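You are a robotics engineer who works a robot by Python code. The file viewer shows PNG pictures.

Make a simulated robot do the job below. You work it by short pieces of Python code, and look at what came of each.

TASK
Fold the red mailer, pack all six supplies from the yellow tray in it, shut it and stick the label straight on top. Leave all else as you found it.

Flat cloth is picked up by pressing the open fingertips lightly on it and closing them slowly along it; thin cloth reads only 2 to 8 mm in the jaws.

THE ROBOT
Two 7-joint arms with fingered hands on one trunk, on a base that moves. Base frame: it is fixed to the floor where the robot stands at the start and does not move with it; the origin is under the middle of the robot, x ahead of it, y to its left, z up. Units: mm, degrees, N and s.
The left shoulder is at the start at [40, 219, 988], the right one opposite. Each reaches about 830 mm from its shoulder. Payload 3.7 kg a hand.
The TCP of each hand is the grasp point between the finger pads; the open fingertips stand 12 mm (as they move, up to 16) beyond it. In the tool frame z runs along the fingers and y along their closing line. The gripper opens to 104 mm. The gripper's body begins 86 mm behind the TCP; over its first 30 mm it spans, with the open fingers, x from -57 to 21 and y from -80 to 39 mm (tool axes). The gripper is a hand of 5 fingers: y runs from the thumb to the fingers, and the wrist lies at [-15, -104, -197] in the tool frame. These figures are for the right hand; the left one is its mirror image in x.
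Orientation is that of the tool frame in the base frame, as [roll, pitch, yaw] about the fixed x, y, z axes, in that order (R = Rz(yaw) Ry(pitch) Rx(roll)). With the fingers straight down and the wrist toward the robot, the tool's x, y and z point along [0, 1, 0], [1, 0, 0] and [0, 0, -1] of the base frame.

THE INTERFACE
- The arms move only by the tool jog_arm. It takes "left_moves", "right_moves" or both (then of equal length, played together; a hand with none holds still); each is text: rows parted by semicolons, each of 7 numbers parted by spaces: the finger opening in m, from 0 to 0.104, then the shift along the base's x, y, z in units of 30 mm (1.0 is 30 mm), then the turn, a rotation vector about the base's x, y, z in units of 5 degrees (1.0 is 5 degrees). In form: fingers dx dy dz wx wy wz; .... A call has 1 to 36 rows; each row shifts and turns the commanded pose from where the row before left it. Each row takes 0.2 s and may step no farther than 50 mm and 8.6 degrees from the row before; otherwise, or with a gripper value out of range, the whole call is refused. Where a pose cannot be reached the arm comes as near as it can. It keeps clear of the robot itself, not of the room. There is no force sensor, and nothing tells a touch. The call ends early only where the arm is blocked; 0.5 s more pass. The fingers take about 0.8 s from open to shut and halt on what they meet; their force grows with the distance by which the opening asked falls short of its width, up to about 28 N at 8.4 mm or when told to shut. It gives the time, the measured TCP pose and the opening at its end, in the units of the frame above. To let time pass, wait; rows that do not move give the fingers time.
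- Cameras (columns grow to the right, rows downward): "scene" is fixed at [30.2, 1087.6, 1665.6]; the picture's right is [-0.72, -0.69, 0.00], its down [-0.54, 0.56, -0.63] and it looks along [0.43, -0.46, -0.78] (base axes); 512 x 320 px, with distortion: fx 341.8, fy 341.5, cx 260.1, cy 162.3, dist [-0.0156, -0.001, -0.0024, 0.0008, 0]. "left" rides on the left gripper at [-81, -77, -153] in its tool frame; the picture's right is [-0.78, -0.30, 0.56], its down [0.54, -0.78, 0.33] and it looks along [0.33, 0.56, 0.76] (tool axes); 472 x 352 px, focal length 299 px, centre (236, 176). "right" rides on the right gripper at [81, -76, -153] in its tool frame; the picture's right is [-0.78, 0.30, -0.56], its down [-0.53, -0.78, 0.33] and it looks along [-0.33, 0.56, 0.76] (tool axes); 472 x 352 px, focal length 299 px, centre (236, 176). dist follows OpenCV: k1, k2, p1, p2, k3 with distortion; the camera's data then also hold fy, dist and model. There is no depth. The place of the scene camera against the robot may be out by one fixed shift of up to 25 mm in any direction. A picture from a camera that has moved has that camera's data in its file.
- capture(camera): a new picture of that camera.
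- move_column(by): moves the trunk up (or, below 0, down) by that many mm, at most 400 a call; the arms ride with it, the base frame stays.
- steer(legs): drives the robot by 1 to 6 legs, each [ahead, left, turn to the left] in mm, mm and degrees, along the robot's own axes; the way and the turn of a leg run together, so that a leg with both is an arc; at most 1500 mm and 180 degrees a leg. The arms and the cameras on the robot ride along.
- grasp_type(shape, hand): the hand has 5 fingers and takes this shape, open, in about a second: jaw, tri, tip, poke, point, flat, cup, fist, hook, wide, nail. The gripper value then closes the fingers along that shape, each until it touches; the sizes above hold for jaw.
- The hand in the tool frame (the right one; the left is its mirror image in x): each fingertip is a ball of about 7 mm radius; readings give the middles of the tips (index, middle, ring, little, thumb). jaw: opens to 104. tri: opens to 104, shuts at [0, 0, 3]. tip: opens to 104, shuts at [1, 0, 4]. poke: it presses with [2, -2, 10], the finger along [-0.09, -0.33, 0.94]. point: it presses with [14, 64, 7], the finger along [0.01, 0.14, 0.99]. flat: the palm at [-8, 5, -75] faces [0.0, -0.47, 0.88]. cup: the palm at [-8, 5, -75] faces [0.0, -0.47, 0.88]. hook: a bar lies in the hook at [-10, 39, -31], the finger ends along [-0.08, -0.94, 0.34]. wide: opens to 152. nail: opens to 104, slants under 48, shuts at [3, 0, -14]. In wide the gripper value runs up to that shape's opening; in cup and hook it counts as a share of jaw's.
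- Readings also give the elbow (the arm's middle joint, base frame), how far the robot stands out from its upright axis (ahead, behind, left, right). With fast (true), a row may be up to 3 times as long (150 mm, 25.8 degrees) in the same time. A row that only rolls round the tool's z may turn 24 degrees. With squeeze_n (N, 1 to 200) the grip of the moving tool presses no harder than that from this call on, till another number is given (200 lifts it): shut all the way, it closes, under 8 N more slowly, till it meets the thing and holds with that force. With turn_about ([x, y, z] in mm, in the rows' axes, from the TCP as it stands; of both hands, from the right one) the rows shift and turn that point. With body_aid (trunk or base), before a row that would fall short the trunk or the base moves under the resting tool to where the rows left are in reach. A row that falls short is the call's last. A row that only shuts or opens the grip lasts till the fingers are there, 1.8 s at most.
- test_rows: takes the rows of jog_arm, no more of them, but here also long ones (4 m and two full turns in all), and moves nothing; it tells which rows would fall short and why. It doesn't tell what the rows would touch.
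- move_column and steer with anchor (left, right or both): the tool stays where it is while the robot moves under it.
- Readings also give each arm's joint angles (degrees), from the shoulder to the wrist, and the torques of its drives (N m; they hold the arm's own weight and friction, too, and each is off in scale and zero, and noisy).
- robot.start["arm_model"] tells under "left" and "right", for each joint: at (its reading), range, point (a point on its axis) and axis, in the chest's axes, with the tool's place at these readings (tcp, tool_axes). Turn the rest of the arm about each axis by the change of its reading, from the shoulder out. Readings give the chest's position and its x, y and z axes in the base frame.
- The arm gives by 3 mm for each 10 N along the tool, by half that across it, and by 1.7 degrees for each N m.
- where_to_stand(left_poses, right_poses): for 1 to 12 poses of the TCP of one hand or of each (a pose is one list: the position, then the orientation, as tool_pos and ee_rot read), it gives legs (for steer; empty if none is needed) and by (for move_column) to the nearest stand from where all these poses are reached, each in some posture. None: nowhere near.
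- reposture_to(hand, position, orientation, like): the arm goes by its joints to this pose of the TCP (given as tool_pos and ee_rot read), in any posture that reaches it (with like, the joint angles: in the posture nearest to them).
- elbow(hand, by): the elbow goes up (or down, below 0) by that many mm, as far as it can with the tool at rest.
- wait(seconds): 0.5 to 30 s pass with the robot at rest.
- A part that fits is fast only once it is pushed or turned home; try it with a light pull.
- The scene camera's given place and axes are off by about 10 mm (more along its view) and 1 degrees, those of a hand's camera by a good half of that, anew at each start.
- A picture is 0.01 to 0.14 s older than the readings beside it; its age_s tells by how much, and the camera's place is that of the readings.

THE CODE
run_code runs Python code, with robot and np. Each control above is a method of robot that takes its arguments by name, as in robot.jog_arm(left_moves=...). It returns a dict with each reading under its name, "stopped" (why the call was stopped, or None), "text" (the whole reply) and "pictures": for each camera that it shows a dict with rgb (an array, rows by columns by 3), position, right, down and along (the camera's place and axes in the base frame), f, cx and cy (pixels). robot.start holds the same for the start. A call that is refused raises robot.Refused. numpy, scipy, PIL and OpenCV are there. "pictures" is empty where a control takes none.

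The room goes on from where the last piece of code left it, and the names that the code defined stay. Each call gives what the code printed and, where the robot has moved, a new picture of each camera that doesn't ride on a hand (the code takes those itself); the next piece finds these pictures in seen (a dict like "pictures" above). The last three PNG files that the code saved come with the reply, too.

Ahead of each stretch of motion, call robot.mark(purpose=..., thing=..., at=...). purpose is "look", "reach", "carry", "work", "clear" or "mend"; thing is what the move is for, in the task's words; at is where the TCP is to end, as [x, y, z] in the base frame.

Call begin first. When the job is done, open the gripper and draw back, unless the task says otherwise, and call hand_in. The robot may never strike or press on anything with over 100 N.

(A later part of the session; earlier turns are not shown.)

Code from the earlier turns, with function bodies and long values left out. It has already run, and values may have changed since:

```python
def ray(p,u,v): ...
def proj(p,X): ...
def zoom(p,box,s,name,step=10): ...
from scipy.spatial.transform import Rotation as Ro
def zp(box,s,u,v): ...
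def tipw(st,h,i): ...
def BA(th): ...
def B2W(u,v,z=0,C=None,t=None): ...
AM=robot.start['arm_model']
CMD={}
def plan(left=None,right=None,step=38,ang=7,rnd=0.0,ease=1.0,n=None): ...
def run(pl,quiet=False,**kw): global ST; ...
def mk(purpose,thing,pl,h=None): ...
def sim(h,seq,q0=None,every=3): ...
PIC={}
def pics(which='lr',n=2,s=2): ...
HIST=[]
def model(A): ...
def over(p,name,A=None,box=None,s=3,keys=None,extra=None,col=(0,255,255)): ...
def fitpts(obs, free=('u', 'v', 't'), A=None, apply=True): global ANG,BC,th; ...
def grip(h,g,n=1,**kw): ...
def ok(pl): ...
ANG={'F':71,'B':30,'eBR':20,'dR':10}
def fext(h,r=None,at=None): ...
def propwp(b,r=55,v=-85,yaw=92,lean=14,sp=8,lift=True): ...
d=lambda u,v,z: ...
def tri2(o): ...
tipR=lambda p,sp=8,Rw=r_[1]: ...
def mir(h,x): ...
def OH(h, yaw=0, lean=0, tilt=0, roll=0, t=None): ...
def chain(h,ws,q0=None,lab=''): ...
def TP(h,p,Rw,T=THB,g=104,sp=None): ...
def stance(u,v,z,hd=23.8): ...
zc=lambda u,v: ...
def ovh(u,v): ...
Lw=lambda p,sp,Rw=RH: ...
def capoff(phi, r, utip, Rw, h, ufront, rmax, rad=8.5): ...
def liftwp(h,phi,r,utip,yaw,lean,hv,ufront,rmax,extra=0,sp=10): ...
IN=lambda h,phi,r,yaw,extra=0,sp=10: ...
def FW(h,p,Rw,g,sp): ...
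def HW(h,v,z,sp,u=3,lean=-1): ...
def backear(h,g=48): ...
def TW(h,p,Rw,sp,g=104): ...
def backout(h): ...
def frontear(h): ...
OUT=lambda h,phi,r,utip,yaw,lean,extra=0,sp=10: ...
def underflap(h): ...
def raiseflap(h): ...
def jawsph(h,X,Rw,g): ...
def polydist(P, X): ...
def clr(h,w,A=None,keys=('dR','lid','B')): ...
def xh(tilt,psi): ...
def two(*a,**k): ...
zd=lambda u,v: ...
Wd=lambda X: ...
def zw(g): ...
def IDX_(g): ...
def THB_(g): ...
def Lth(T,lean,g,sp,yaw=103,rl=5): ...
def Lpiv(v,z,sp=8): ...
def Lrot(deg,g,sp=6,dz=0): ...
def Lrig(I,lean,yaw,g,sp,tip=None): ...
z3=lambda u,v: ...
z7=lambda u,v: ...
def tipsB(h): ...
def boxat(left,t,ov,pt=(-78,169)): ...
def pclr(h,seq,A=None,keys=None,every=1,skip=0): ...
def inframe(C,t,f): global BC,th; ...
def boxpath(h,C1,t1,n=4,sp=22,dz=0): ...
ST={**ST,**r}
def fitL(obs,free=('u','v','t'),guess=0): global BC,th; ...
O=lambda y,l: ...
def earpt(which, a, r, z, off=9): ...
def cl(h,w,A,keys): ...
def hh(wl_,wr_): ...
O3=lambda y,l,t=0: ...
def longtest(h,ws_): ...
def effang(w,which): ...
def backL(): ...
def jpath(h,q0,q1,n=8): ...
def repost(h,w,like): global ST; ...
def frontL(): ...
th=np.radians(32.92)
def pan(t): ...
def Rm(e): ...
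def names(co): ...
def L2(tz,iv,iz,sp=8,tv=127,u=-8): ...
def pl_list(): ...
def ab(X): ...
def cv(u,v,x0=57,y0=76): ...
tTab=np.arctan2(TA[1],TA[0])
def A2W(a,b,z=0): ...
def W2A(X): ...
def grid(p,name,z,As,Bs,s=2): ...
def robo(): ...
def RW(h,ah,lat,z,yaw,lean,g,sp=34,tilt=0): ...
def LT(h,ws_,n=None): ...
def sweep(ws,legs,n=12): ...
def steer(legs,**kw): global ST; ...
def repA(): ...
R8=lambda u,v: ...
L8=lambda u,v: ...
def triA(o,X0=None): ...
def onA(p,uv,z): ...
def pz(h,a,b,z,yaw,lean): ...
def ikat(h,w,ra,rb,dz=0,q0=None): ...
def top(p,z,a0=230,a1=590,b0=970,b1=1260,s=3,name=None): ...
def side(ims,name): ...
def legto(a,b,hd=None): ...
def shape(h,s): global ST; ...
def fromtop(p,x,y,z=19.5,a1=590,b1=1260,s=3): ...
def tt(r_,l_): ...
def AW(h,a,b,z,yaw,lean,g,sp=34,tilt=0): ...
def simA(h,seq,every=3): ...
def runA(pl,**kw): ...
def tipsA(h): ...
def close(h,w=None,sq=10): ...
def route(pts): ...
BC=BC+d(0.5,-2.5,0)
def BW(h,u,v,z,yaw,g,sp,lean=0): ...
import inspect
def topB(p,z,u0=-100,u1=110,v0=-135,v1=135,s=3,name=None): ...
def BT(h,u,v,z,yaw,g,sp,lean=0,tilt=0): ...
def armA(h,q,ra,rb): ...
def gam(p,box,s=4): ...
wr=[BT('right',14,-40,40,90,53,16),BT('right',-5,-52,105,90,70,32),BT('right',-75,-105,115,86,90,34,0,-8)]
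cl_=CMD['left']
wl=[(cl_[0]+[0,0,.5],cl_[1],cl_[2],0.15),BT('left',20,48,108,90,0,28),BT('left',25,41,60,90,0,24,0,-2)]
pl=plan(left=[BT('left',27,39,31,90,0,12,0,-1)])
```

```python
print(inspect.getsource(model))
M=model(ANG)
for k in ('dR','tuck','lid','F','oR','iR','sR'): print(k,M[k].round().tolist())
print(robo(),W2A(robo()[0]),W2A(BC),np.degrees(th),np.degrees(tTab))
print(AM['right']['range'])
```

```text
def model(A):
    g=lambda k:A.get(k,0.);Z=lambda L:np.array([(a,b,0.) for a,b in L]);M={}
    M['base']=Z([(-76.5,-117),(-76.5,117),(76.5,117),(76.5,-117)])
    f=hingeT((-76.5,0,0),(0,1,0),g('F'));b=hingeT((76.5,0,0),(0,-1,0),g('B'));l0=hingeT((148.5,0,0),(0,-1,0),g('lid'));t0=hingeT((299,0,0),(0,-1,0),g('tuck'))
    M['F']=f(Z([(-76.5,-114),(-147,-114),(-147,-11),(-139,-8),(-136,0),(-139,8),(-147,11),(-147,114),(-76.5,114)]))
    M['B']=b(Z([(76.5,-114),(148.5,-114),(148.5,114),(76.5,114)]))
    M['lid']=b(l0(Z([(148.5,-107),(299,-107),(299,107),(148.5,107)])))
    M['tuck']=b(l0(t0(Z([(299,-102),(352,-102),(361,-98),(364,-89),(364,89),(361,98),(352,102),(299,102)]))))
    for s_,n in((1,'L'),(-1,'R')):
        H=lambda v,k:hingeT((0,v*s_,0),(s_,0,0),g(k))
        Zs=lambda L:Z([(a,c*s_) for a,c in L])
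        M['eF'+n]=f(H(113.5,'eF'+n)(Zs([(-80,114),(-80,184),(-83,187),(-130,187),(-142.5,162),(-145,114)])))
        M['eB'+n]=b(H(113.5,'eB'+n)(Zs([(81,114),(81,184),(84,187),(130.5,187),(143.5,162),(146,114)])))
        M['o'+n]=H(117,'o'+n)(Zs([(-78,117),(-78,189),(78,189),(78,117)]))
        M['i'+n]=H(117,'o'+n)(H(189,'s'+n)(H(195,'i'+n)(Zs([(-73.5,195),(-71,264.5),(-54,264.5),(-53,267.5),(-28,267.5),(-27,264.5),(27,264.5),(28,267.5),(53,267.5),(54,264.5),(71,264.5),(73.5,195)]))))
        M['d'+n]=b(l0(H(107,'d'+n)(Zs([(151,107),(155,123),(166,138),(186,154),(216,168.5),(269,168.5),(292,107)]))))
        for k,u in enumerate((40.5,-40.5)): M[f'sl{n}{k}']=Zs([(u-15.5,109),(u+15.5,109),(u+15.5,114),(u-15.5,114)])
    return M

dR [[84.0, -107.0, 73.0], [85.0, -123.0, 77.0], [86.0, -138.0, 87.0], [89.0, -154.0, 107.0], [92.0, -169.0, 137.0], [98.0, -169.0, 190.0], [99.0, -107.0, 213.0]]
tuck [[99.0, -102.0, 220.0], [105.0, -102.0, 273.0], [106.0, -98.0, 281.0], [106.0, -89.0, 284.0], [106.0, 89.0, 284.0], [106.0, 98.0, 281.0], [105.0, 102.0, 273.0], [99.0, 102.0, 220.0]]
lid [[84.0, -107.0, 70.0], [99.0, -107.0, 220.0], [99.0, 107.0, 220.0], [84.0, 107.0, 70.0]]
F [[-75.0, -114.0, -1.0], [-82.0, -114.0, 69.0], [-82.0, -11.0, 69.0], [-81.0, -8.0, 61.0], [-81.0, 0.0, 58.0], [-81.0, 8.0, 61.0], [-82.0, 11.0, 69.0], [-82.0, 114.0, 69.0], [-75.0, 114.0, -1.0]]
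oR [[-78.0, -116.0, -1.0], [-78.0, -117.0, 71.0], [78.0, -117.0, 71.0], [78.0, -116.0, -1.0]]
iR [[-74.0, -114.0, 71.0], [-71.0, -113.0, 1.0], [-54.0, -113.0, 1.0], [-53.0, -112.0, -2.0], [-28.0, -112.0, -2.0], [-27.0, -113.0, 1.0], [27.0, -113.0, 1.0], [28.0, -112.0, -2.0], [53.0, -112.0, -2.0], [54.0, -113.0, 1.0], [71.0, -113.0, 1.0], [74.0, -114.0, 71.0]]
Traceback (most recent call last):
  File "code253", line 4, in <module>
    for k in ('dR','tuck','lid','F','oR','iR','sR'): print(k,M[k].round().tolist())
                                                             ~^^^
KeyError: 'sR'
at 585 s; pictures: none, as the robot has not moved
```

```python
print(robo(),W2A(robo()[0]),W2A(BC),np.degrees(th),np.degrees(tTab))
print(AM['right']['range'])
def ZY(h,z,y,t=None):
    # right-side box-frame directions of tool z and y (mirrored for the left hand)
    s=np.array([1,1 if h=='right' else -1,1.]);z=np.array(z,float)*s;y=np.array(y,float)*s;z/=np.linalg.norm(z);y-=z*(y@z);y/=np.linalg.norm(y)
    return BA(th if t is None else t)@np.stack([np.cross(y,z),y,z],1)
def PT(h,p,Rw,off,g,sp,C=None,t=None):
    s=1 if h=='right' else -1
    return (B2W(p[0],p[1]*s,p[2],C,t)-Rw@mir(h,off),Rw,g,sp)
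C2=A2W(120,185,3.1);t2=tTab
def fdir(pitch,toe): p_,t_=np.radians([pitch,toe]);return (np.cos(p_)*np.cos(t_),np.cos(p_)*np.sin(t_),-np.sin(p_))
IT=(0.2,58.5,2)
for ra in (-477,-420,-370):
    print('base',ra)
    for h in('right','left'):
        out=[]
        for nm,p,Rw,off in (('flap0',(112,-176,172),ZY(h,fdir(30,8),(0,1,0),t2),IT),('flap90',(52,-108,176),ZY(h,fdir(30,8),(0,1,0),t2),IT),('down',(-22,-108,88),ZY(h,fdir(30,8),(0,1,0),t2),IT),
                            ('side0',(112,-176,172),OH(h,12,55,t=t2),IT),('sidedn',(-22,-108,88),OH(h,12,55,t=t2),IT),
                            ('back',(98,-20,50),OH(h,90,0,t=t2),(0,0,0)),('back45',(98,-20,50),OH(h,50,0,t=t2),(0,0,0)),('tuck',(-88,-20,95),OH(h,20,25,t=t2),(0,14,0))):
            w=PT(h,p,Rw,off,104,30,C2,t2);q,e,el=ikat(h,w,ra,167,q0=[80,30,-90,80,90,-50,0]);print('  ',h[0],nm,q,e,el)
```

```text
(array([-109.5,  134. ,    0. ]), np.float64(0.41015237421866746)) [-477.19895518  166.76902152 -850.5       ] [ 47.50132092 164.68065118   3.1       ] 32.92 23.77047580858084
[[-66.0, 170.0], [-23.0, 147.0], [-147.0, 147.0], [2.0, 144.0], [-164.0, 164.0], [-115.0, 115.0], [-172.0, 172.0]]
base -477
   r flap0 [  59   31  -29   67   87  -57 -109] 0 [-187. -215.  176.]
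   r flap90 [ 62  42 -51  90  85 -41 -85] 0 [-211. -261.  198.]
   r down [ 60  56 -72 105  75 -19 -71] 0 [-261. -310.  212.]
   r side0 [ 38  33 -41  95 -18 -28  63] 0 [-253. -222.   98.]
   r sidedn [ 15  31 -45 113 -48 -39  76] 0 [-345. -207.   36.]
   r back [ 84 -10 -64   2  99 -74 -85] 54 [-123.   13.  280.]
   r back45 [ 83  -9 -57   9  78 -58 -41] 0 [-123.    9.  274.]
   r tuck [ 59  29 -72 122  11 -76  64] 0 [-185. -197.  158.]
   l flap0 [  58   33  -22   62   88  -63 -116] 0 [-190.  544.  178.]
   l flap90 [ 55  43 -38  88  88 -48 -94] 0 [-226.  588.  179.]
   l down [ 42  56 -47 103  90 -29 -93] 0 [-295.  636.  175.]
   l side0 [ 35  38 -36  95 -13 -22  61] 0 [-270.  567.  105.]
   l sidedn [ 10  36 -37 114 -46 -32  78] 0 [-369.  555.   47.]
   l back [ 84  -5 -64   2 100 -77 -88] 47 [-118.  332.  282.]
   l back45 [ 78   3 -59  28  78 -61 -34] 0 [-118.  381.  248.]
   l tuck [ 56  39 -69 126  14 -71  63] 0 [-211.  563.  166.]
base -420
   r flap0 [ 53  42 -33  85  89 -52 -99] 0 [-173. -263.  169.]
   r flap90 [ 65  53 -61 105  81 -33 -71] 0 [-187. -303.  226.]
   r down [ 57  63 -72 118  55 -18 -50] 0 [-237. -332.  219.]
   r side0 [ 32  40 -42 109 -22 -35  68] 0 [-230. -252.   97.]
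   r sidedn [  9  35 -48 122 -53 -45  78] 0 [-321. -228.   40.]
   r back [ 84 -10 -52   3  87 -79 -83] 9 [-66.  12. 284.]
   r back45 [ 74  11 -68  57  73 -60 -10] 0 [ -70. -102.  225.]
   r tuck [ 56  29 -74 132   7 -86  67] 0 [-136. -196.  146.]
   l flap0 [  49   42  -22   81   91  -60 -106] 0 [-180.  584.  159.]
   l flap90 [ 55  56 -48 103  91 -38 -85] 0 [-211.  636.  209.]
   l down [ 65  71 -83 116  85 -10 -78] 0 [-260.  672.  256.]
   l side0 [ 28  45 -35 108 -18 -28  68] 0 [-252.  597.  107.]
   l sidedn [  4  42 -41 124 -53 -39  85] 0 [-342.  583.   63.]
   l back [ 83  -4 -49   8  85 -82 -84] 1 [-59. 343. 277.]
   l back45 [ 73  18 -66  61  75 -61 -13] 0 [-78. 460. 221.]
   l tuck [ 53  40 -70 137   9 -80  66] 0 [-166.  568.  156.]
base -370
   r flap0 [ 50  53 -39  99  92 -44 -91] 0 [-162. -305.  186.]
   r flap90 [ 66  61 -65 117  73 -30 -59] 0 [-166. -327.  241.]
   r down [ 51  69 -70 129  39 -19 -36] 0 [-217. -347.  224.]
   r side0 [ 27  45 -43 120 -25 -41  72] 0 [-208. -275.  102.]
   r sidedn [  3  38 -51 129 -59 -49  80] 0 [-300. -242.   45.]
   r back [ 74   9 -64  48  93 -76 -58] 0 [-18. -89. 227.]
   r back45 [ 73  19 -71  75  69 -61   2] 0 [ -31. -143.  217.]
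   r tuck [ 48  26 -73 140   0 -95  64] 0 [-105. -181.  110.]
   l flap0 [  41   50  -21   95   93  -55 -100] 0 [-173.  618.  158.]
   l flap90 [ 59  67 -57 115  90 -30 -77] 0 [-198.  665.  244.]
   l down [ 53  77 -73 126  64 -10 -60] 0 [-248.  685.  256.]
   l side0 [ 21  51 -35 119 -24 -33  75] 0 [-235.  621.  117.]
   l sidedn [  0  48 -46 131 -61 -46  90] 0 [-312.  606.   82.]
   l back [ 73  16 -63  53  95 -77 -60] 0 [-24. 448. 224.]
   l back45 [ 71  26 -69  79  72 -61  -2] 0 [-44. 501. 216.]
   l tuck [ 47  38 -70 144   3 -88  65] 13 [-130.  562.  131.]
at 585 s; pictures: none, as the robot has not moved
```

```python
robot.mark(purpose='clear',thing='glue',at=[float(x) for x in CMD['left'][0].round()])
grip('left',48,quiet=True)
RL_=ZY('left',fdir(50,8),(0,1,0),t2)
wl=[BT('left',23,41,65,90,50,22,0,-2),BT('left',12,62,108,90,60,32,0,-6),BT('left',0,170,135,88,80,36,0,-18),(B2W(20,255,165),RL_,104,36)]
wr=[BT('right',-108,-70,105,90,104,20,0,-12),BT('right',-106,-6,62,90,104,16,0,-15),BT('right',-97,-3,43,90,104,12,0,-15)]
pl=plan(left=wl,right=wr,rnd=0.5)
print([hh(a,b) for a,b in zip(pl['left'],pl['right'])])
pclr('right',pl['right']);pclr('left',pl['left'])
sim('left',pl['left'],every=4);sim('right',pl['right'],every=4)
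ok(pl)
```

```text
[64, 58, 59, 61, 71, 87, 102, 116, 132, 151, 162]
right 11 {'base': (33, 10), 'F': (-5, 8), 'eFR': (21, 5), 'oR': (25, 4), 'iR': (28, 4)}
left 11 {'base': (29, 0), 'B': (4, 0), 'lid': (6, 0), 'tuck': (23, 0), 'eFL': (34, 2), 'eBL': (21, 2), 'oL': (20, 2), 'iL': (18, 2), 'dL': (17, 0), 'tab': (33, 0)}
   0 [ 77  29 -81  78 100 -59 -39] e0 elb [-140.  379.  241.] wr [ 36. 144. 239.]
   4 [ 76  44 -68  99  91 -66 -32] e0 elb [-172.  455.  250.] wr [-19. 213. 316.]
   8 [ 66  67 -55 111  98 -56 -59] e0 elb [-262.  548.  254.] wr [-63. 344. 324.]
   10 [ 55  72 -45 109 107 -53 -79] e0 elb [-294.  567.  252.] wr [-67. 392. 319.]
   0 [ 88  48 -85 103 109 -61 -48] e0 elb [-319. -399.  292.] wr [-102. -202.  310.]
   4 [ 74  44 -72 113  93 -63 -39] e0 elb [-311. -385.  238.] wr [-137. -153.  286.]
   8 [ 68  37 -72 112  81 -61 -34] e0 elb [-293. -357.  205.] wr [-140. -110.  252.]
   10 [ 66  36 -72 110  80 -61 -36] e0 elb [-292. -351.  194.] wr [-134. -107.  237.]
at 586 s; pictures: scene
```

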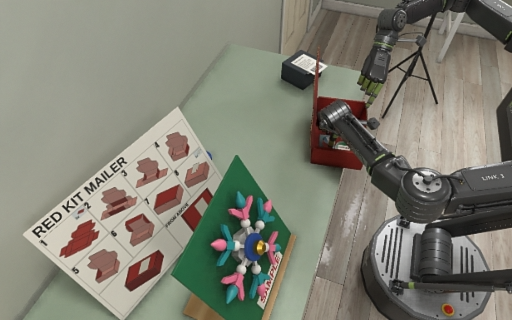

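```python
wr=[BT('right',-108,-70,108,90,104,20,0,-15),BT('right',-108,-8,74,90,104,16,0,-22),BT('right',-99,-3,55,90,104,12,0,-22)]
pl=plan(left=wl,right=wr,rnd=0.5)
print([hh(a,b) for a,b in zip(pl['left'],pl['right'])])
ok(pl);mk('reach','mailer',pl,'right');run(pl,squeeze_n=200)
print(ST['right_fingertips'],tipsB('right'))
pics('lrs')
```

```text
[65, 59, 61, 62, 71, 86, 102, 115, 130, 149, 160]
t 589.9
left tri tcpB [ 19.5 257.7 163.5] err [-0.5  2.7 -1.5] [ 0.3 -0.   0.1] w 102.3 idx [  2.7 200.5 159. ] thb [ 32.7 315.  158.3] q [ 84  76 -80 109 115 -44 -82] elb [-300.  576.  298.]
right nail tcpB [-98.8  -2.2  55.4] err [0.2 0.8 0.4] [-0.1 -0.1 -0.1] w 99.0 idx [-97.2  56.1  53.2] thb [-98.1 -62.7  53.6] q [  93   39 -105  116   81  -35  -26] elb [-287. -366.  312.]
[[-0.6, 58.3, 2.5], [-9.1, -4.9, -46.7], [-25.7, -7.4, -55.3], [-35.6, -8.8, -61.5], [0.0, -60.5, 2.0]] [[ -97.2   56.1   53.2]
 [-107.9   -7.   102.1]
 [ -95.8   -9.5  116.3]
 [ -88.9  -10.9  125.8]
 [ -98.1  -62.7   53.6]]
at 590 s; pictures: scene, left.png, right.png, scene.png
```

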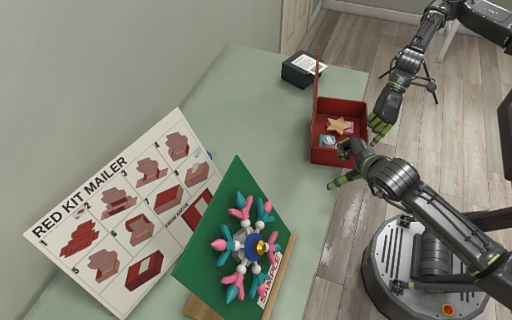

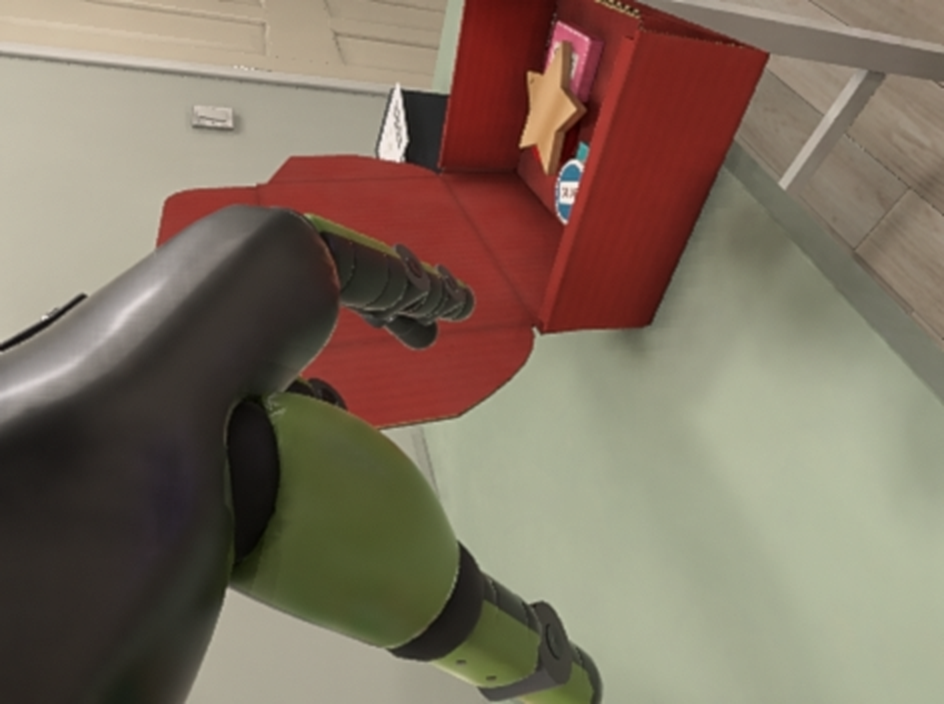

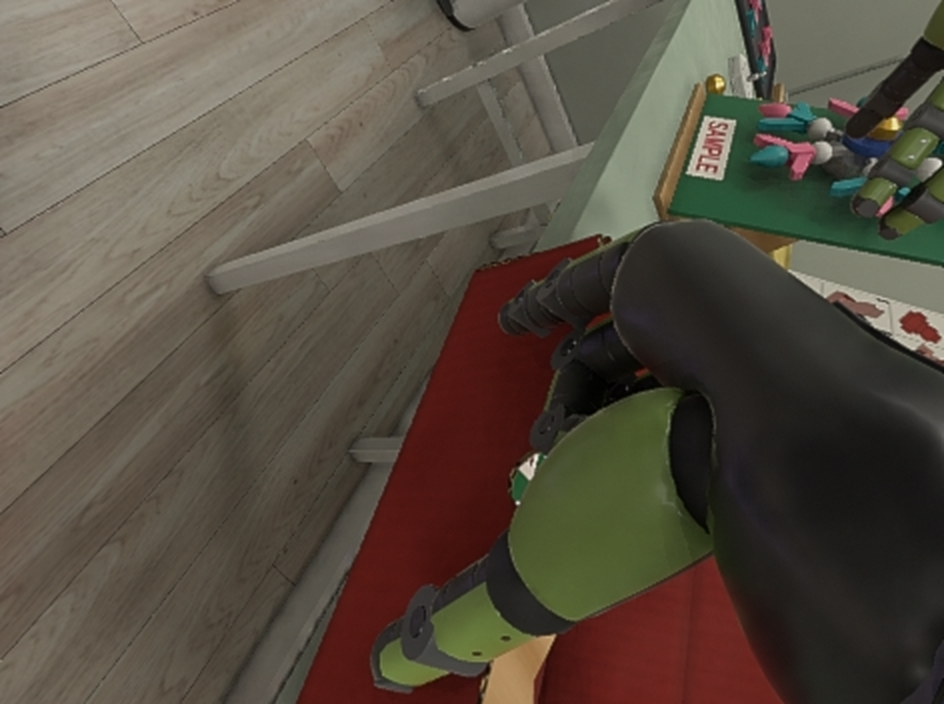

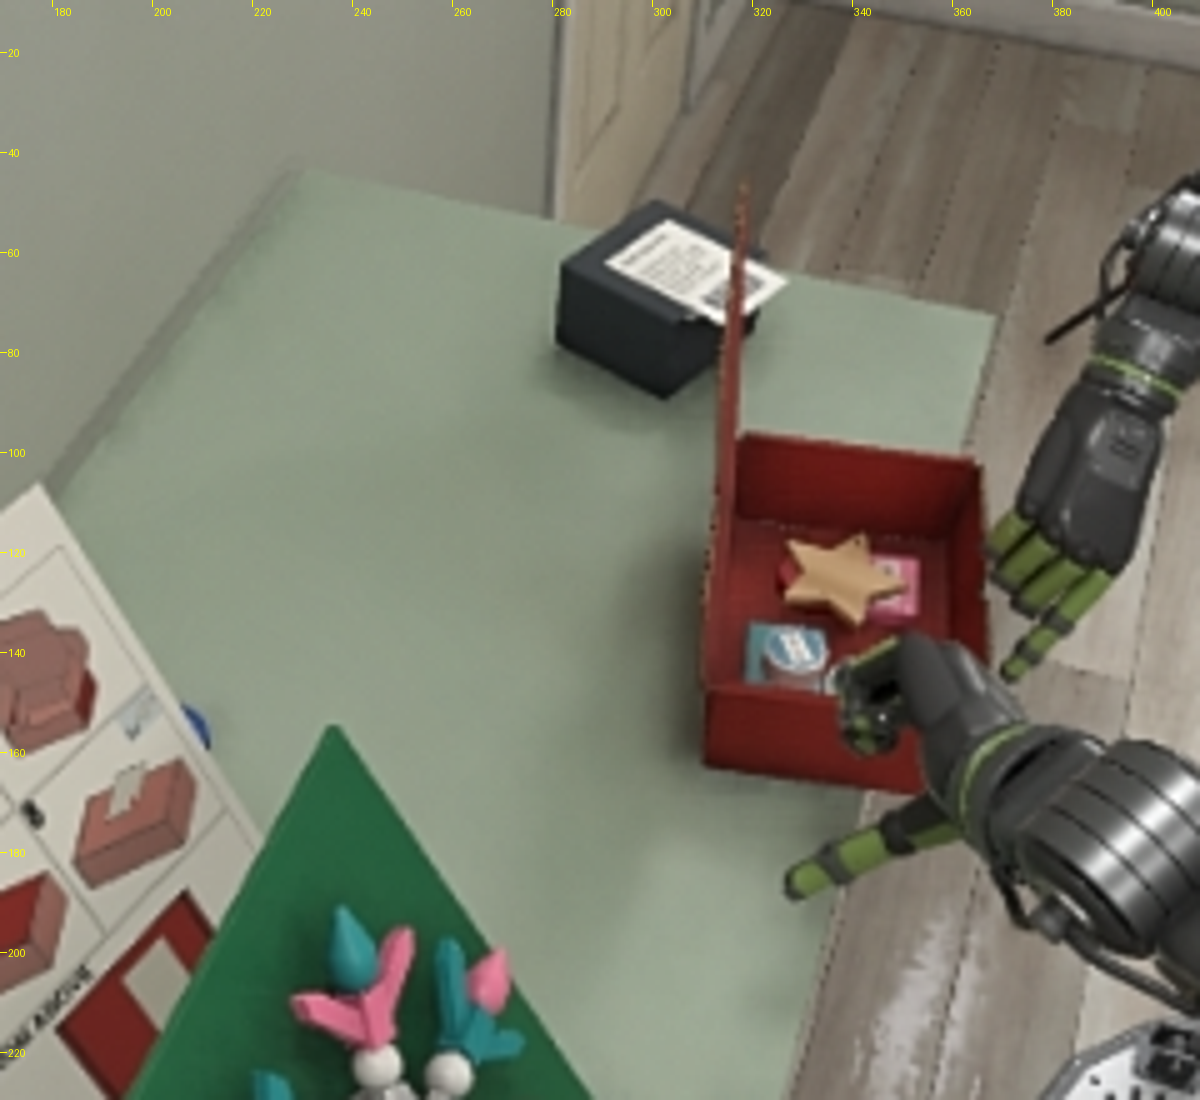

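```python
C2=A2W(110,185,3.1);t2=tTab
wr=[]
for s in np.linspace(0,1,5):
    C=BC+(C2-BC)*s;t=th+(t2-th)*s
    wr.append((B2W(-90.5,-3,55,C,t),OH('right',90,0,-22,t=t),104,6 if s==0 else 11))
pl=plan(right=wr,rnd=0.4,ease=1.5)
ok(pl);mk('work','mailer',pl);run(pl)
BC0,th0=BC.copy(),th
BC,th=C2.copy(),t2
pics('lrs')
over(PIC['l'],'o.png',s=2)
over(PIC['s'],'o2.png',box=(250,20,410,190),s=6)
```

```text
t 592.4
left tri tcpB [ 20.1 257.9 163.4] err [ 0.1  2.9 -1.6] [ 0.3 -0.   0.1] w 102.3 idx [  3.2 200.8 158.9] thb [ 33.2 315.2 158.2] q [ 85  76 -81 109 115 -44 -83] elb [-301.  574.  299.]
right nail tcpB [-23.9  20.6  54.8] err [ 1.  -1.  -0.2] [-0.  -0.1  0.1] w 99.0 idx [-13.3  77.9  52.7] thb [-32.6 -39.3  52.9] q [  93   28 -105  101   80  -35  -19] elb [-251. -317.  313.]
at 592 s; pictures: scene, scene.png, o.png, o2.png
```

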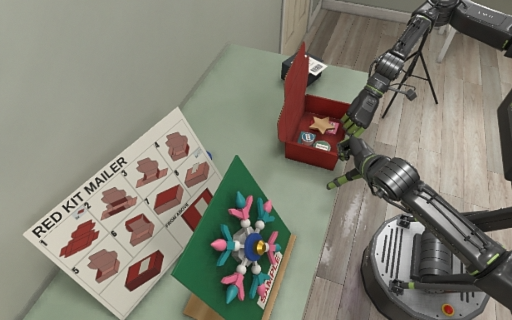

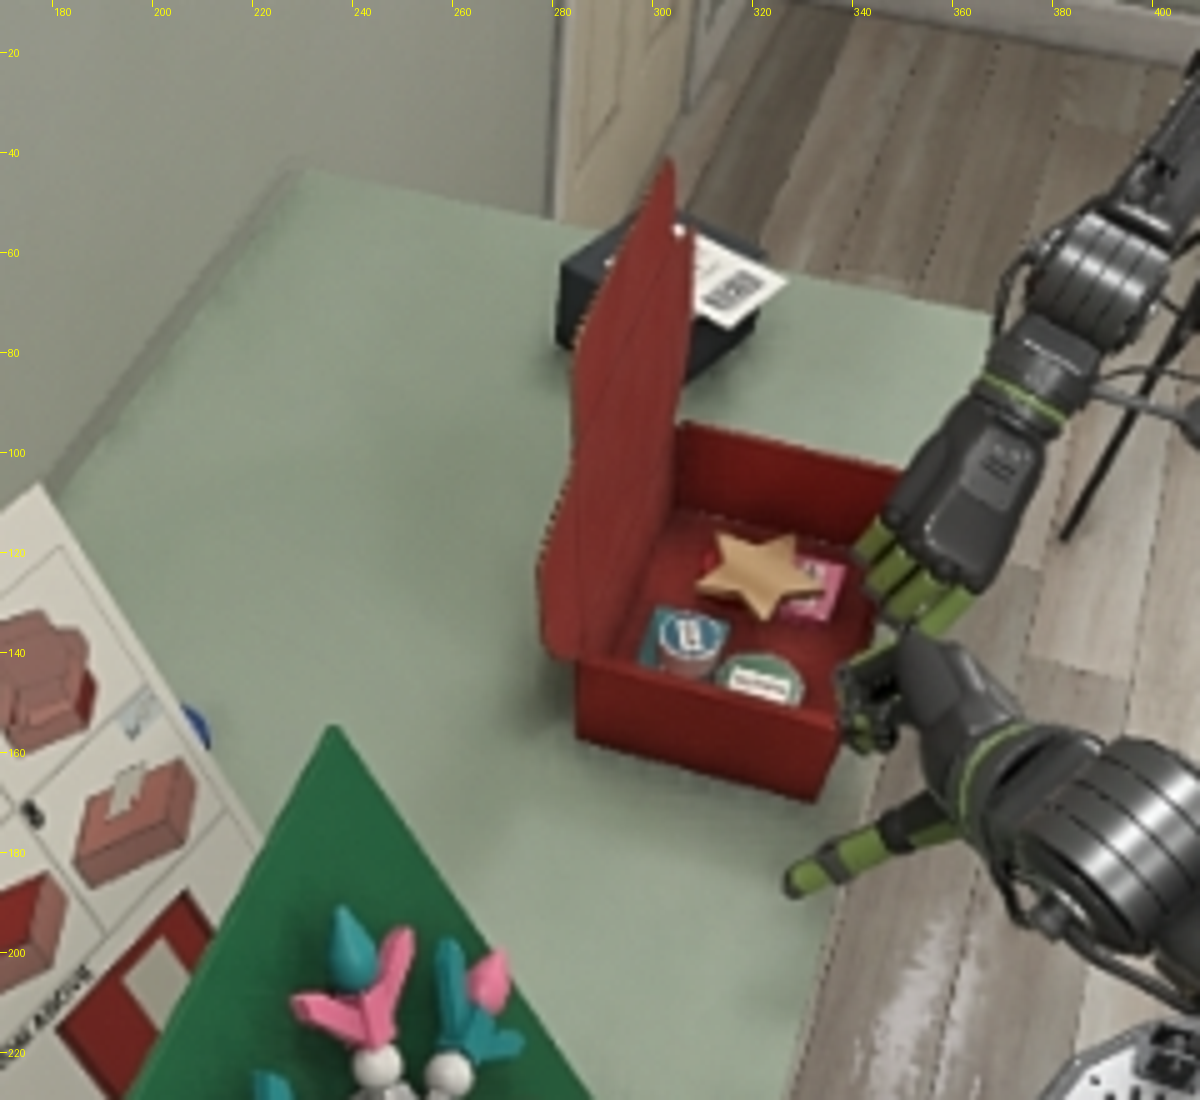

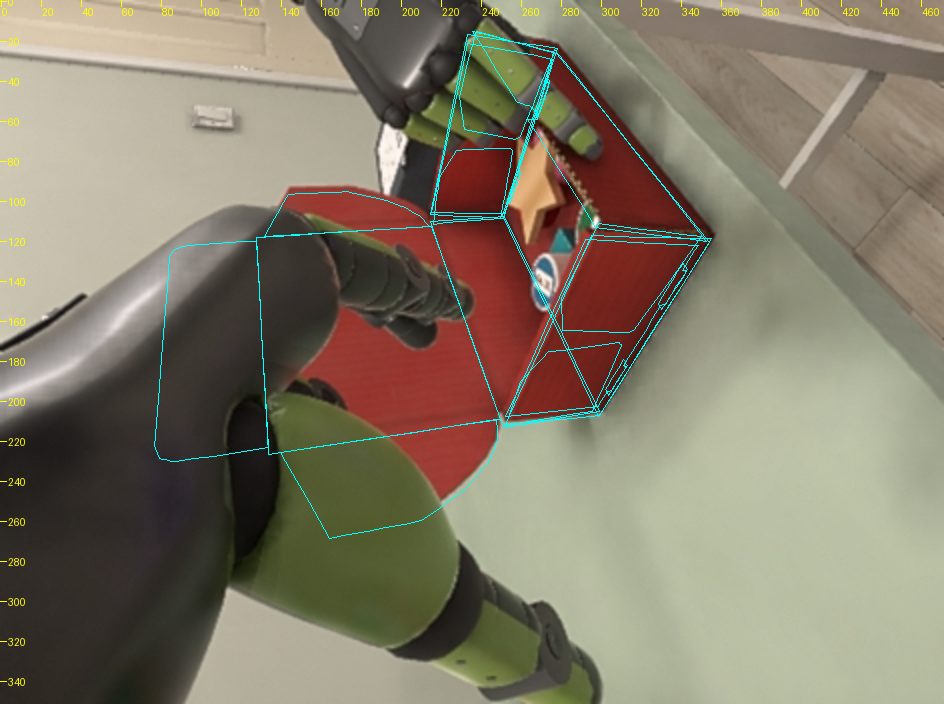

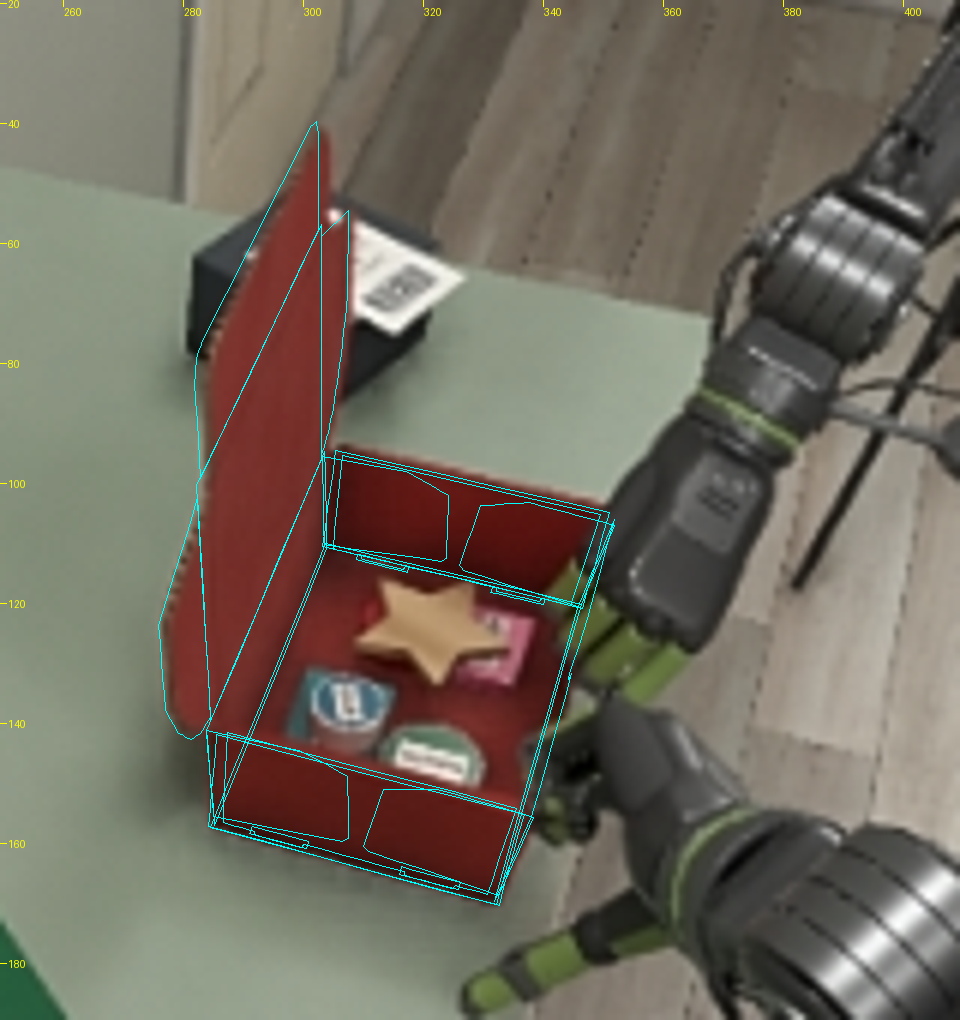

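```python
robot.mark(purpose='reach',thing='mailer dust flaps',at=[float(x) for x in B2W(60,258,175).round()])
shape('left','tip')
RF_={h:ZY(h,fdir(33,8),(0,1,0)) for h in('left','right')}
wr=[BT('right',-106,-12,75,90,104,16,0,-24),BT('right',-85,-150,150,90,104,38,0,-38),PT('right',(62,-197,185),RF_['right'],IT,104,34)]
wl=[PT('left',(62,-197,185),RF_['left'],IT,104,34)]
pl=plan(left=wl,right=wr,rnd=0.6)
print([hh(a,b) for a,b in zip(pl['left'],pl['right'])])
pclr('right',pl['right'],skip=1);pclr('left',pl['left'])
ok(pl);mk('reach','mailer dust flaps',pl,'right');run(pl)
pics('lrs',n=3)
over(PIC['l'],'o.png',s=2);over(PIC['r'],'o2.png',s=2)
```

```text
left tip [[0.1, 57.3, 2.8], [8.8, -4.0, -43.3], [25.5, -6.3, -54.9], [36.3, -7.4, -61.6], [-0.4, -59.0, 1.5]] 102.2
[121, 129, 148, 176, 208, 241, 267, 288, 307, 326, 346, 366, 377]
right 13 {'F': (0, 1), 'eFR': (21, 2), 'oR': (24, 2), 'iR': (26, 2), 'dR': (30, 12)}
left 13 {'dL': (29, 12), 'smp': (20, 12)}
t 597.4
left tip tcpB [ 67.2 254.  182.4] err [ 1.1 -1.4 -0.1] [ 0.2  0.  -0.2] w 102.2 idx [ 63.8 196.7 184.4] thb [ 74.3 312.4 177.7] q [  80   58  -75   78  128  -41 -115] elb [-362.  457.  274.]
right nail tcpB [  66.3 -256.7  183.6] err [ 0.2 -1.3  1.1] [ 0.2  0.1 -0.1] w 97.6 idx [  63.2 -198.5  186.7] thb [  72.6 -314.9  179.8] q [  87   56  -85   82  128  -34 -110] elb [-355. -492.  290.]
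at 600 s; pictures: scene, scene.png, o.png, o2.png
```

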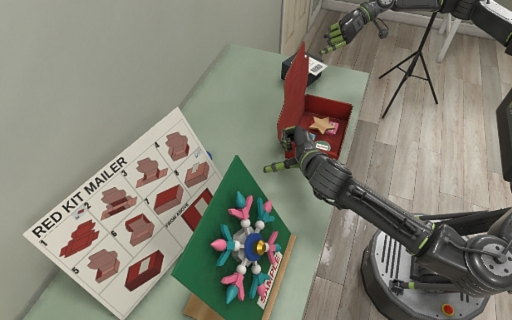

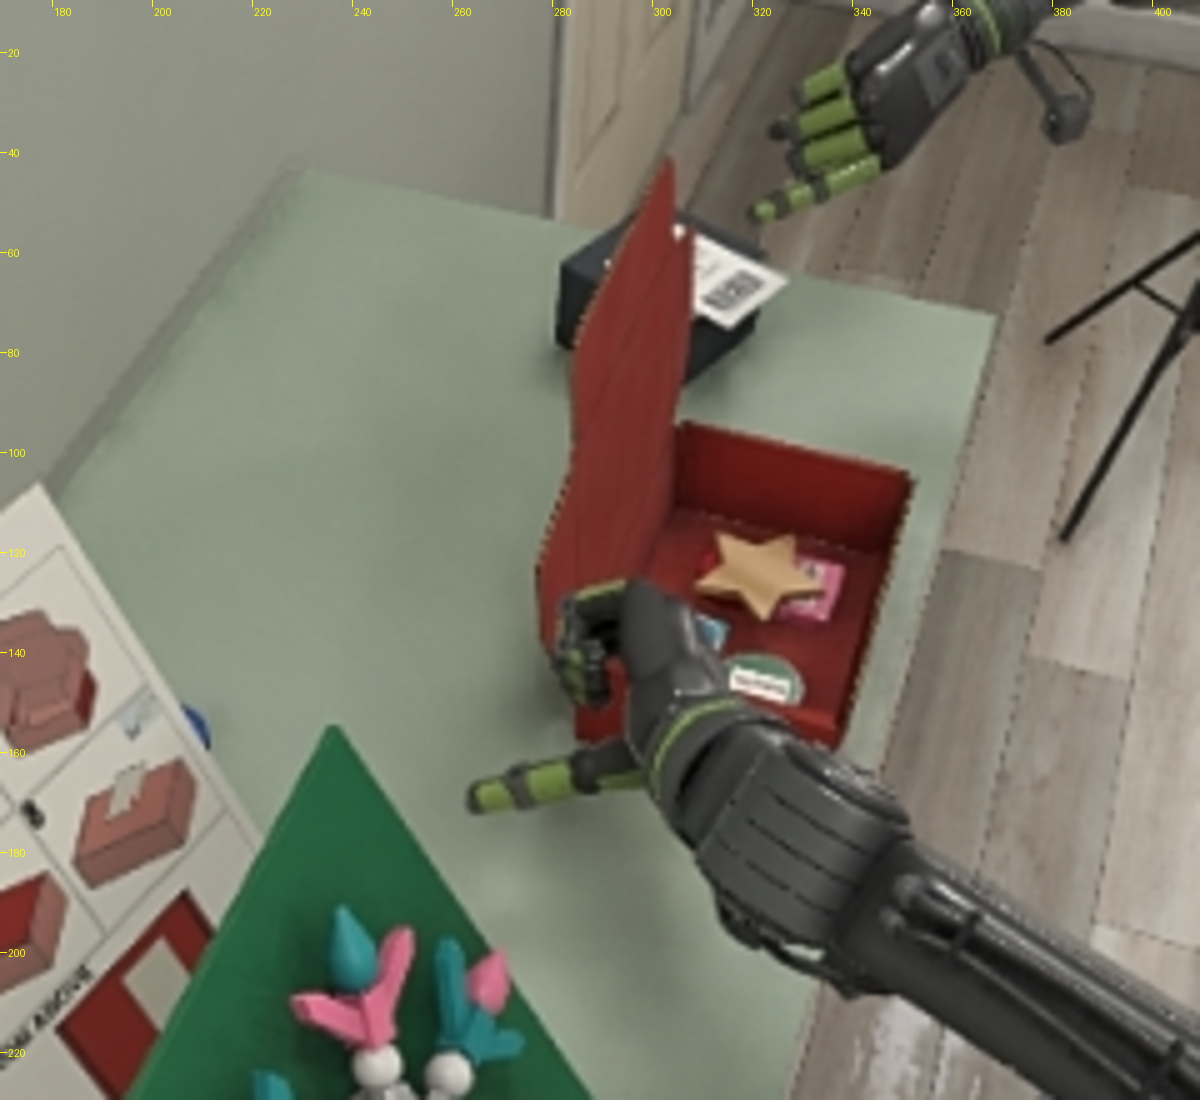

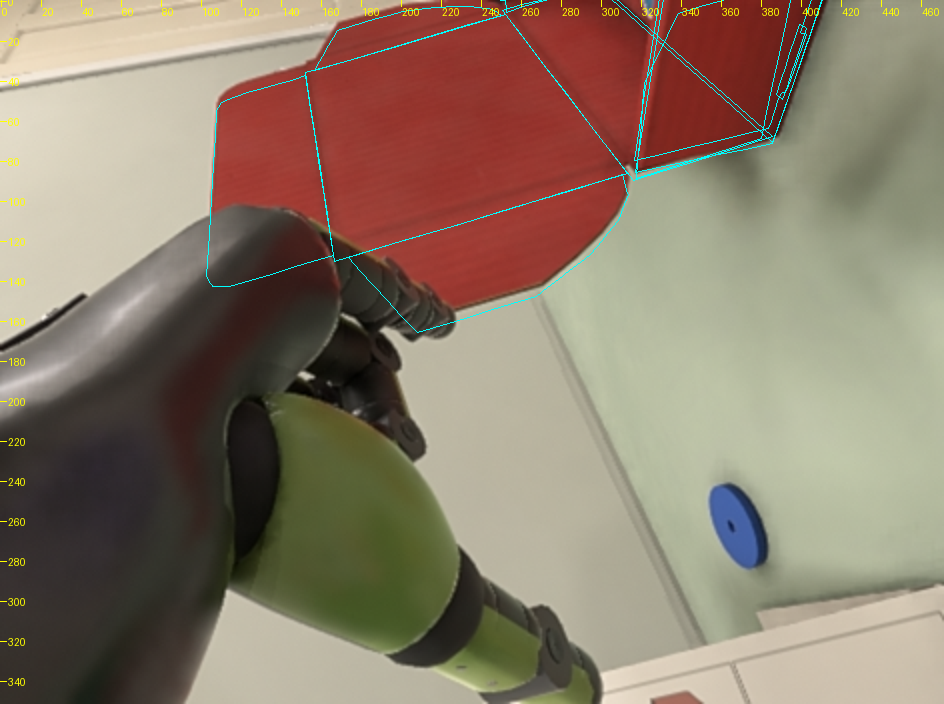

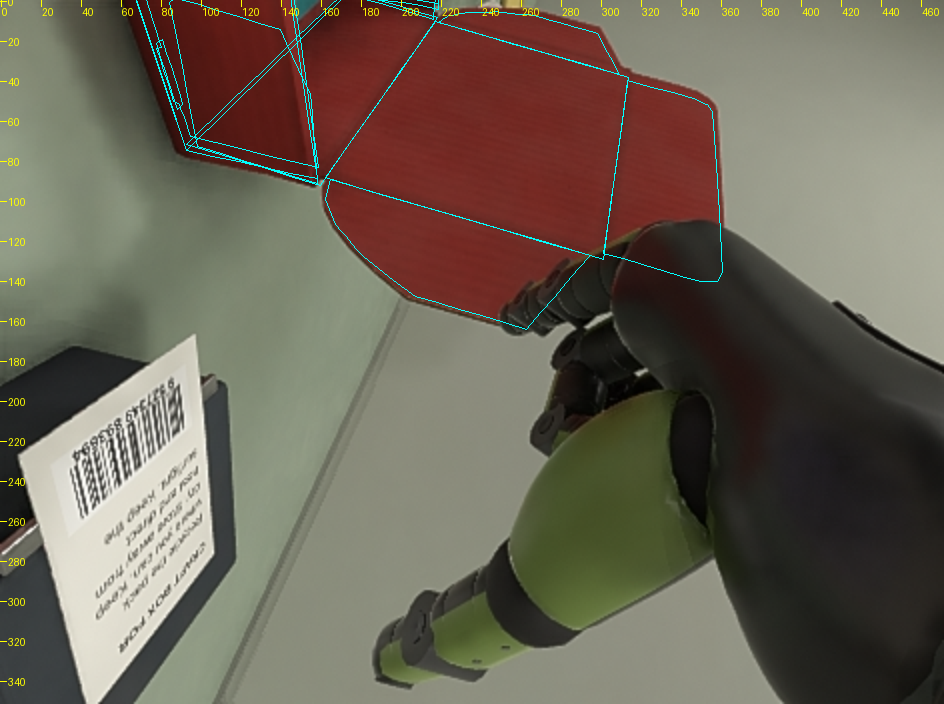

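```python
zoom(PIC['l'],(100,0,420,180),4,'a.png',20);zoom(PIC['r'],(60,0,380,180),4,'b.png',20)
P_lab=PIC['r']
```

```text
at 600 s; pictures: a.png, b.png
```

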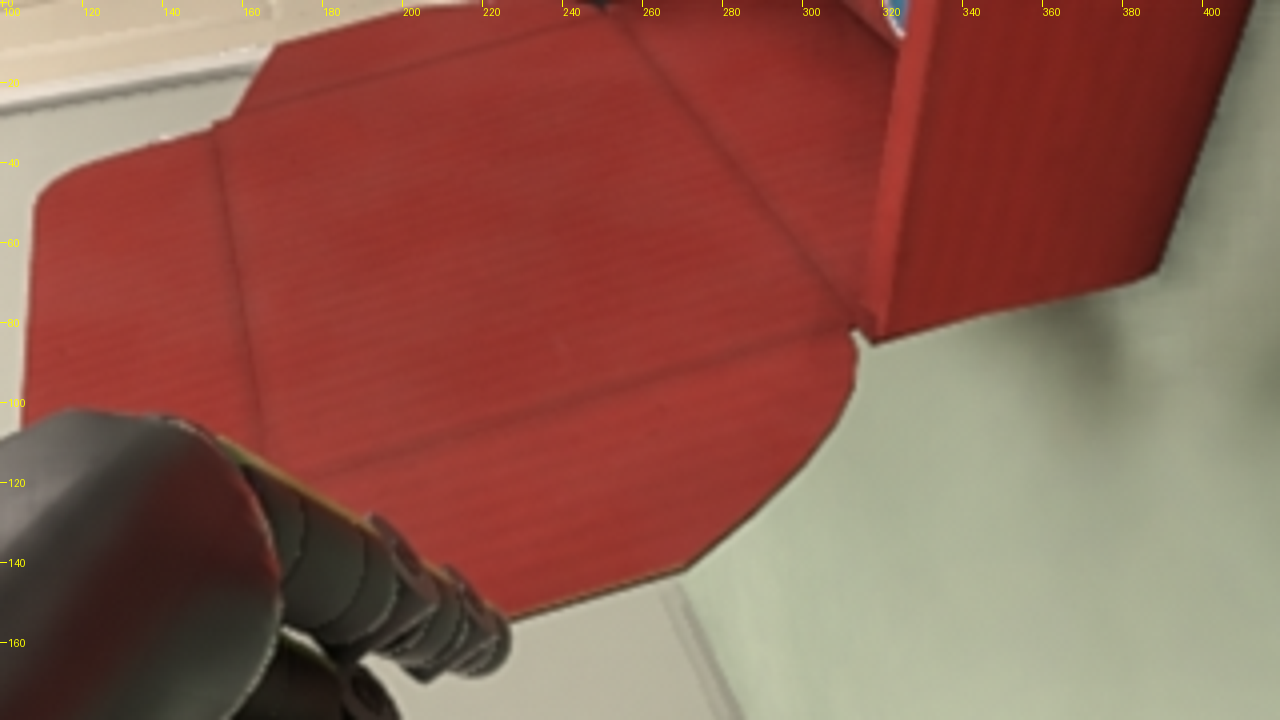

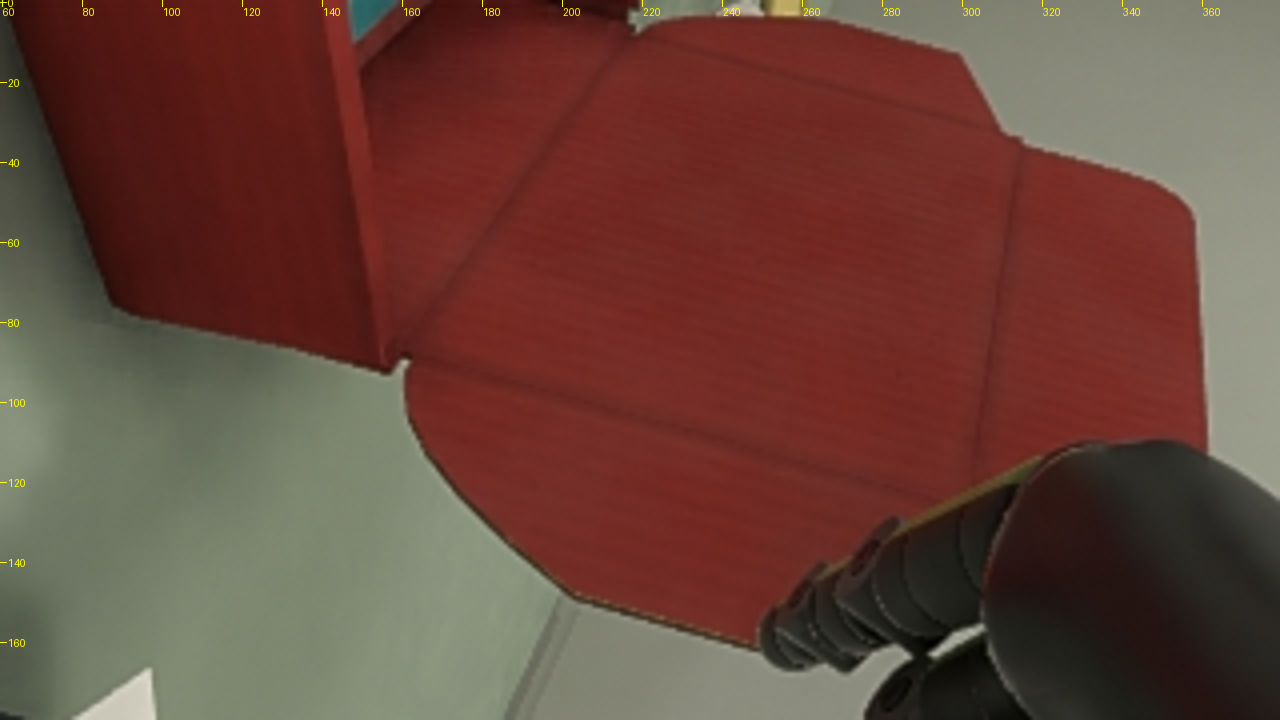

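```python
za=lambda u,v:zp((100,0),4,u,v);zb=lambda u,v:zp((60,0),4,u,v)
ql,qr=PIC['l'],PIC['r']
ANG['dR']=0;ANG['dL']=0
obs=[(ql,('dL',4),za(686,568)),(ql,('dR',5),za(277,45)),(ql,('lid',1),za(212,123)),(ql,('dL',0),za(851,329)),(ql,(79,118.5,72),za(876,345)),(ql,(79,118,-1.5),za(1158,271)),
     (qr,('dR',4),zb(577,600)),(qr,('dL',5),zb(960,54)),(qr,('lid',2),zb(1022,138)),(qr,('dR',0),zb(409,359)),(qr,(79,-118.5,72),zb(388,374)),(qr,(79,-118,-1.5),zb(112,306))]
fitpts(obs,('u','v','t','lid'),apply=False)
fitpts(obs,('u','v','t','lid','z','B'),apply=False)
fitpts(obs,('u','v','t','lid'),apply=True)
M=model(ANG);print(M['dR'].round(1).tolist())
for h in('left','right'): print(h,tipsB(h)[[0,4]].tolist(),ST[h+'_fingertips'][0],proj(PIC[h[0]],tipw(ST,h,0)))
over(PIC['s'],'o2.png',box=(250,20,410,190),s=6)
```

```text
{'u': np.float64(-2.8), 'v': np.float64(-3.7), 't': np.float64(0.6), 'lid': np.float64(2.0)} res [-4.2 -0.9 -1.7  0.1 -1.6  1.9 -2.2  0.  -2.3 -2.5 -2.5  1.   2.6 -2.8
 -0.4 -0.3 -0.1  0.6  1.5 -0.1  1.2 -1.8  2.1  1.1]
{'u': np.float64(-2.1), 'v': np.float64(-3.4), 't': np.float64(0.6), 'lid': np.float64(3.0), 'z': np.float64(-2.3), 'B': np.float64(82.6)} res [-1.6 -0.8 -0.2 -0.  -0.1  1.5  0.   0.8 -0.  -2.2 -0.4  1.3  0.3 -3.1
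 -1.8 -0.6 -1.6  0.  -0.4  0.4 -0.7 -1.7  0.5  1.2]
{'u': np.float64(-2.8), 'v': np.float64(-3.7), 't': np.float64(0.6), 'lid': np.float64(2.0)} res [-4.2 -0.9 -1.7  0.1 -1.6  1.9 -2.2  0.  -2.3 -2.5 -2.5  1.   2.6 -2.8
 -0.4 -0.3 -0.1  0.6  1.5 -0.1  1.2 -1.8  2.1  1.1]
pose [419.5 382.8 853.6] 24.34
[[84.0, -107.0, 72.6], [84.3, -123.0, 76.6], [85.3, -138.0, 87.5], [87.1, -154.0, 107.5], [89.7, -168.5, 137.3], [94.3, -168.5, 190.1], [96.3, -107.0, 213.0]]
left [[68.6, 199.8, 184.4], [80.2, 315.3, 177.7]] [0.1, 57.3, 2.8] [217.07604465 161.68123207]
right [[64.1, -195.4, 186.7], [72.3, -312.0, 179.8]] [-0.6, 58.3, 2.5] [258.42487433 160.5787372 ]
at 600 s; pictures: o2.png
```

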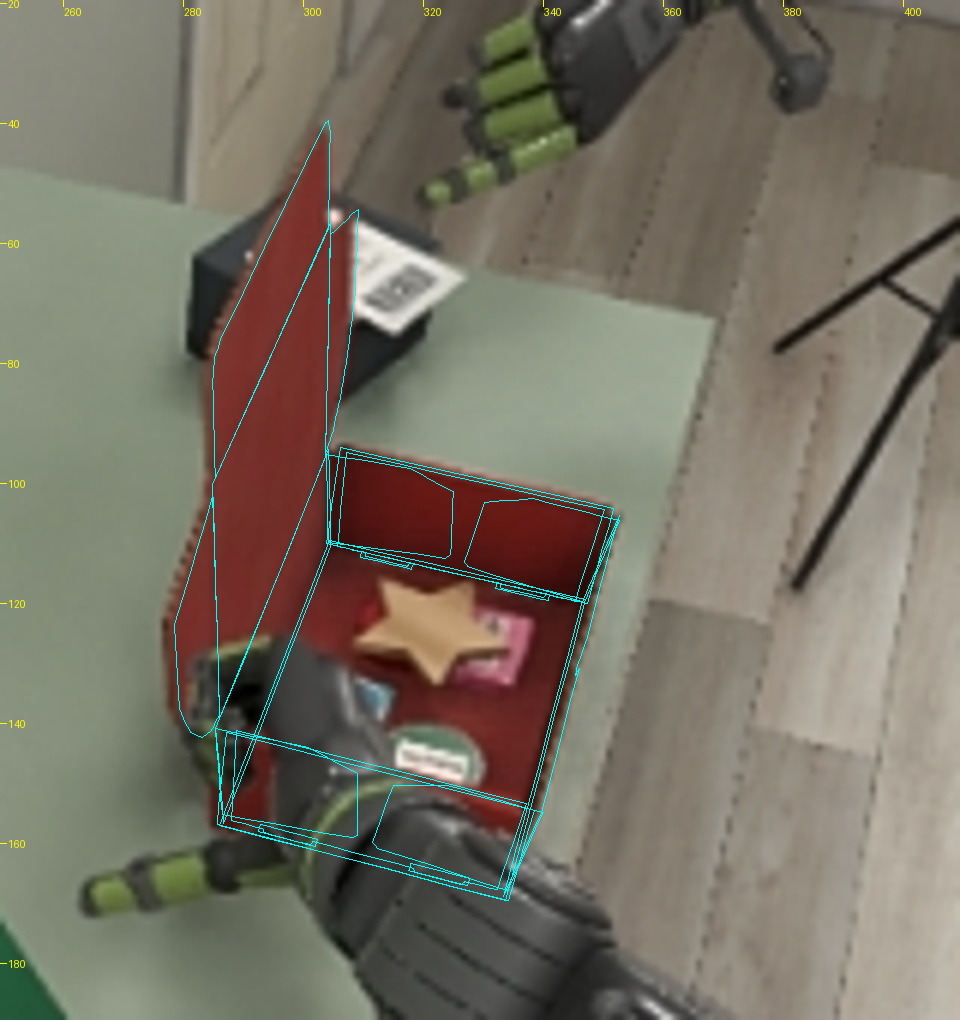

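```python
def toolpt(p,h,uv,x):
    st=p['st'];P0=np.array(st[h+'_tool_pos']);R_=Ro.from_euler('xyz',st[h+'_ee_rot'],degrees=True).as_matrix();o,dd=ray(p,*uv);o=R_.T@(o-P0);dd=R_.T@dd
    return (o+dd*(x-o[0])/dd[0]).round(1)
side([gam(P_lab,(240,100,330,190),8)],'a.png')
# views of the right hand from the left camera
for i in range(len(HIST)-12,len(HIST)):
    k,p=HIST[i]
    if k=='l':
        st=p['st'];print(i,st['right_shape'],st['right_grip_width'],proj(p,tipw(st,'right',0)).round())
```

```text
293 nail 89.2 [246. -83.]
295 nail 99.0 [307. -19.]
298 nail 99.0 [291.  75.]
301 nail 97.6 [163. -17.]
at 600 s; pictures: a.png
```

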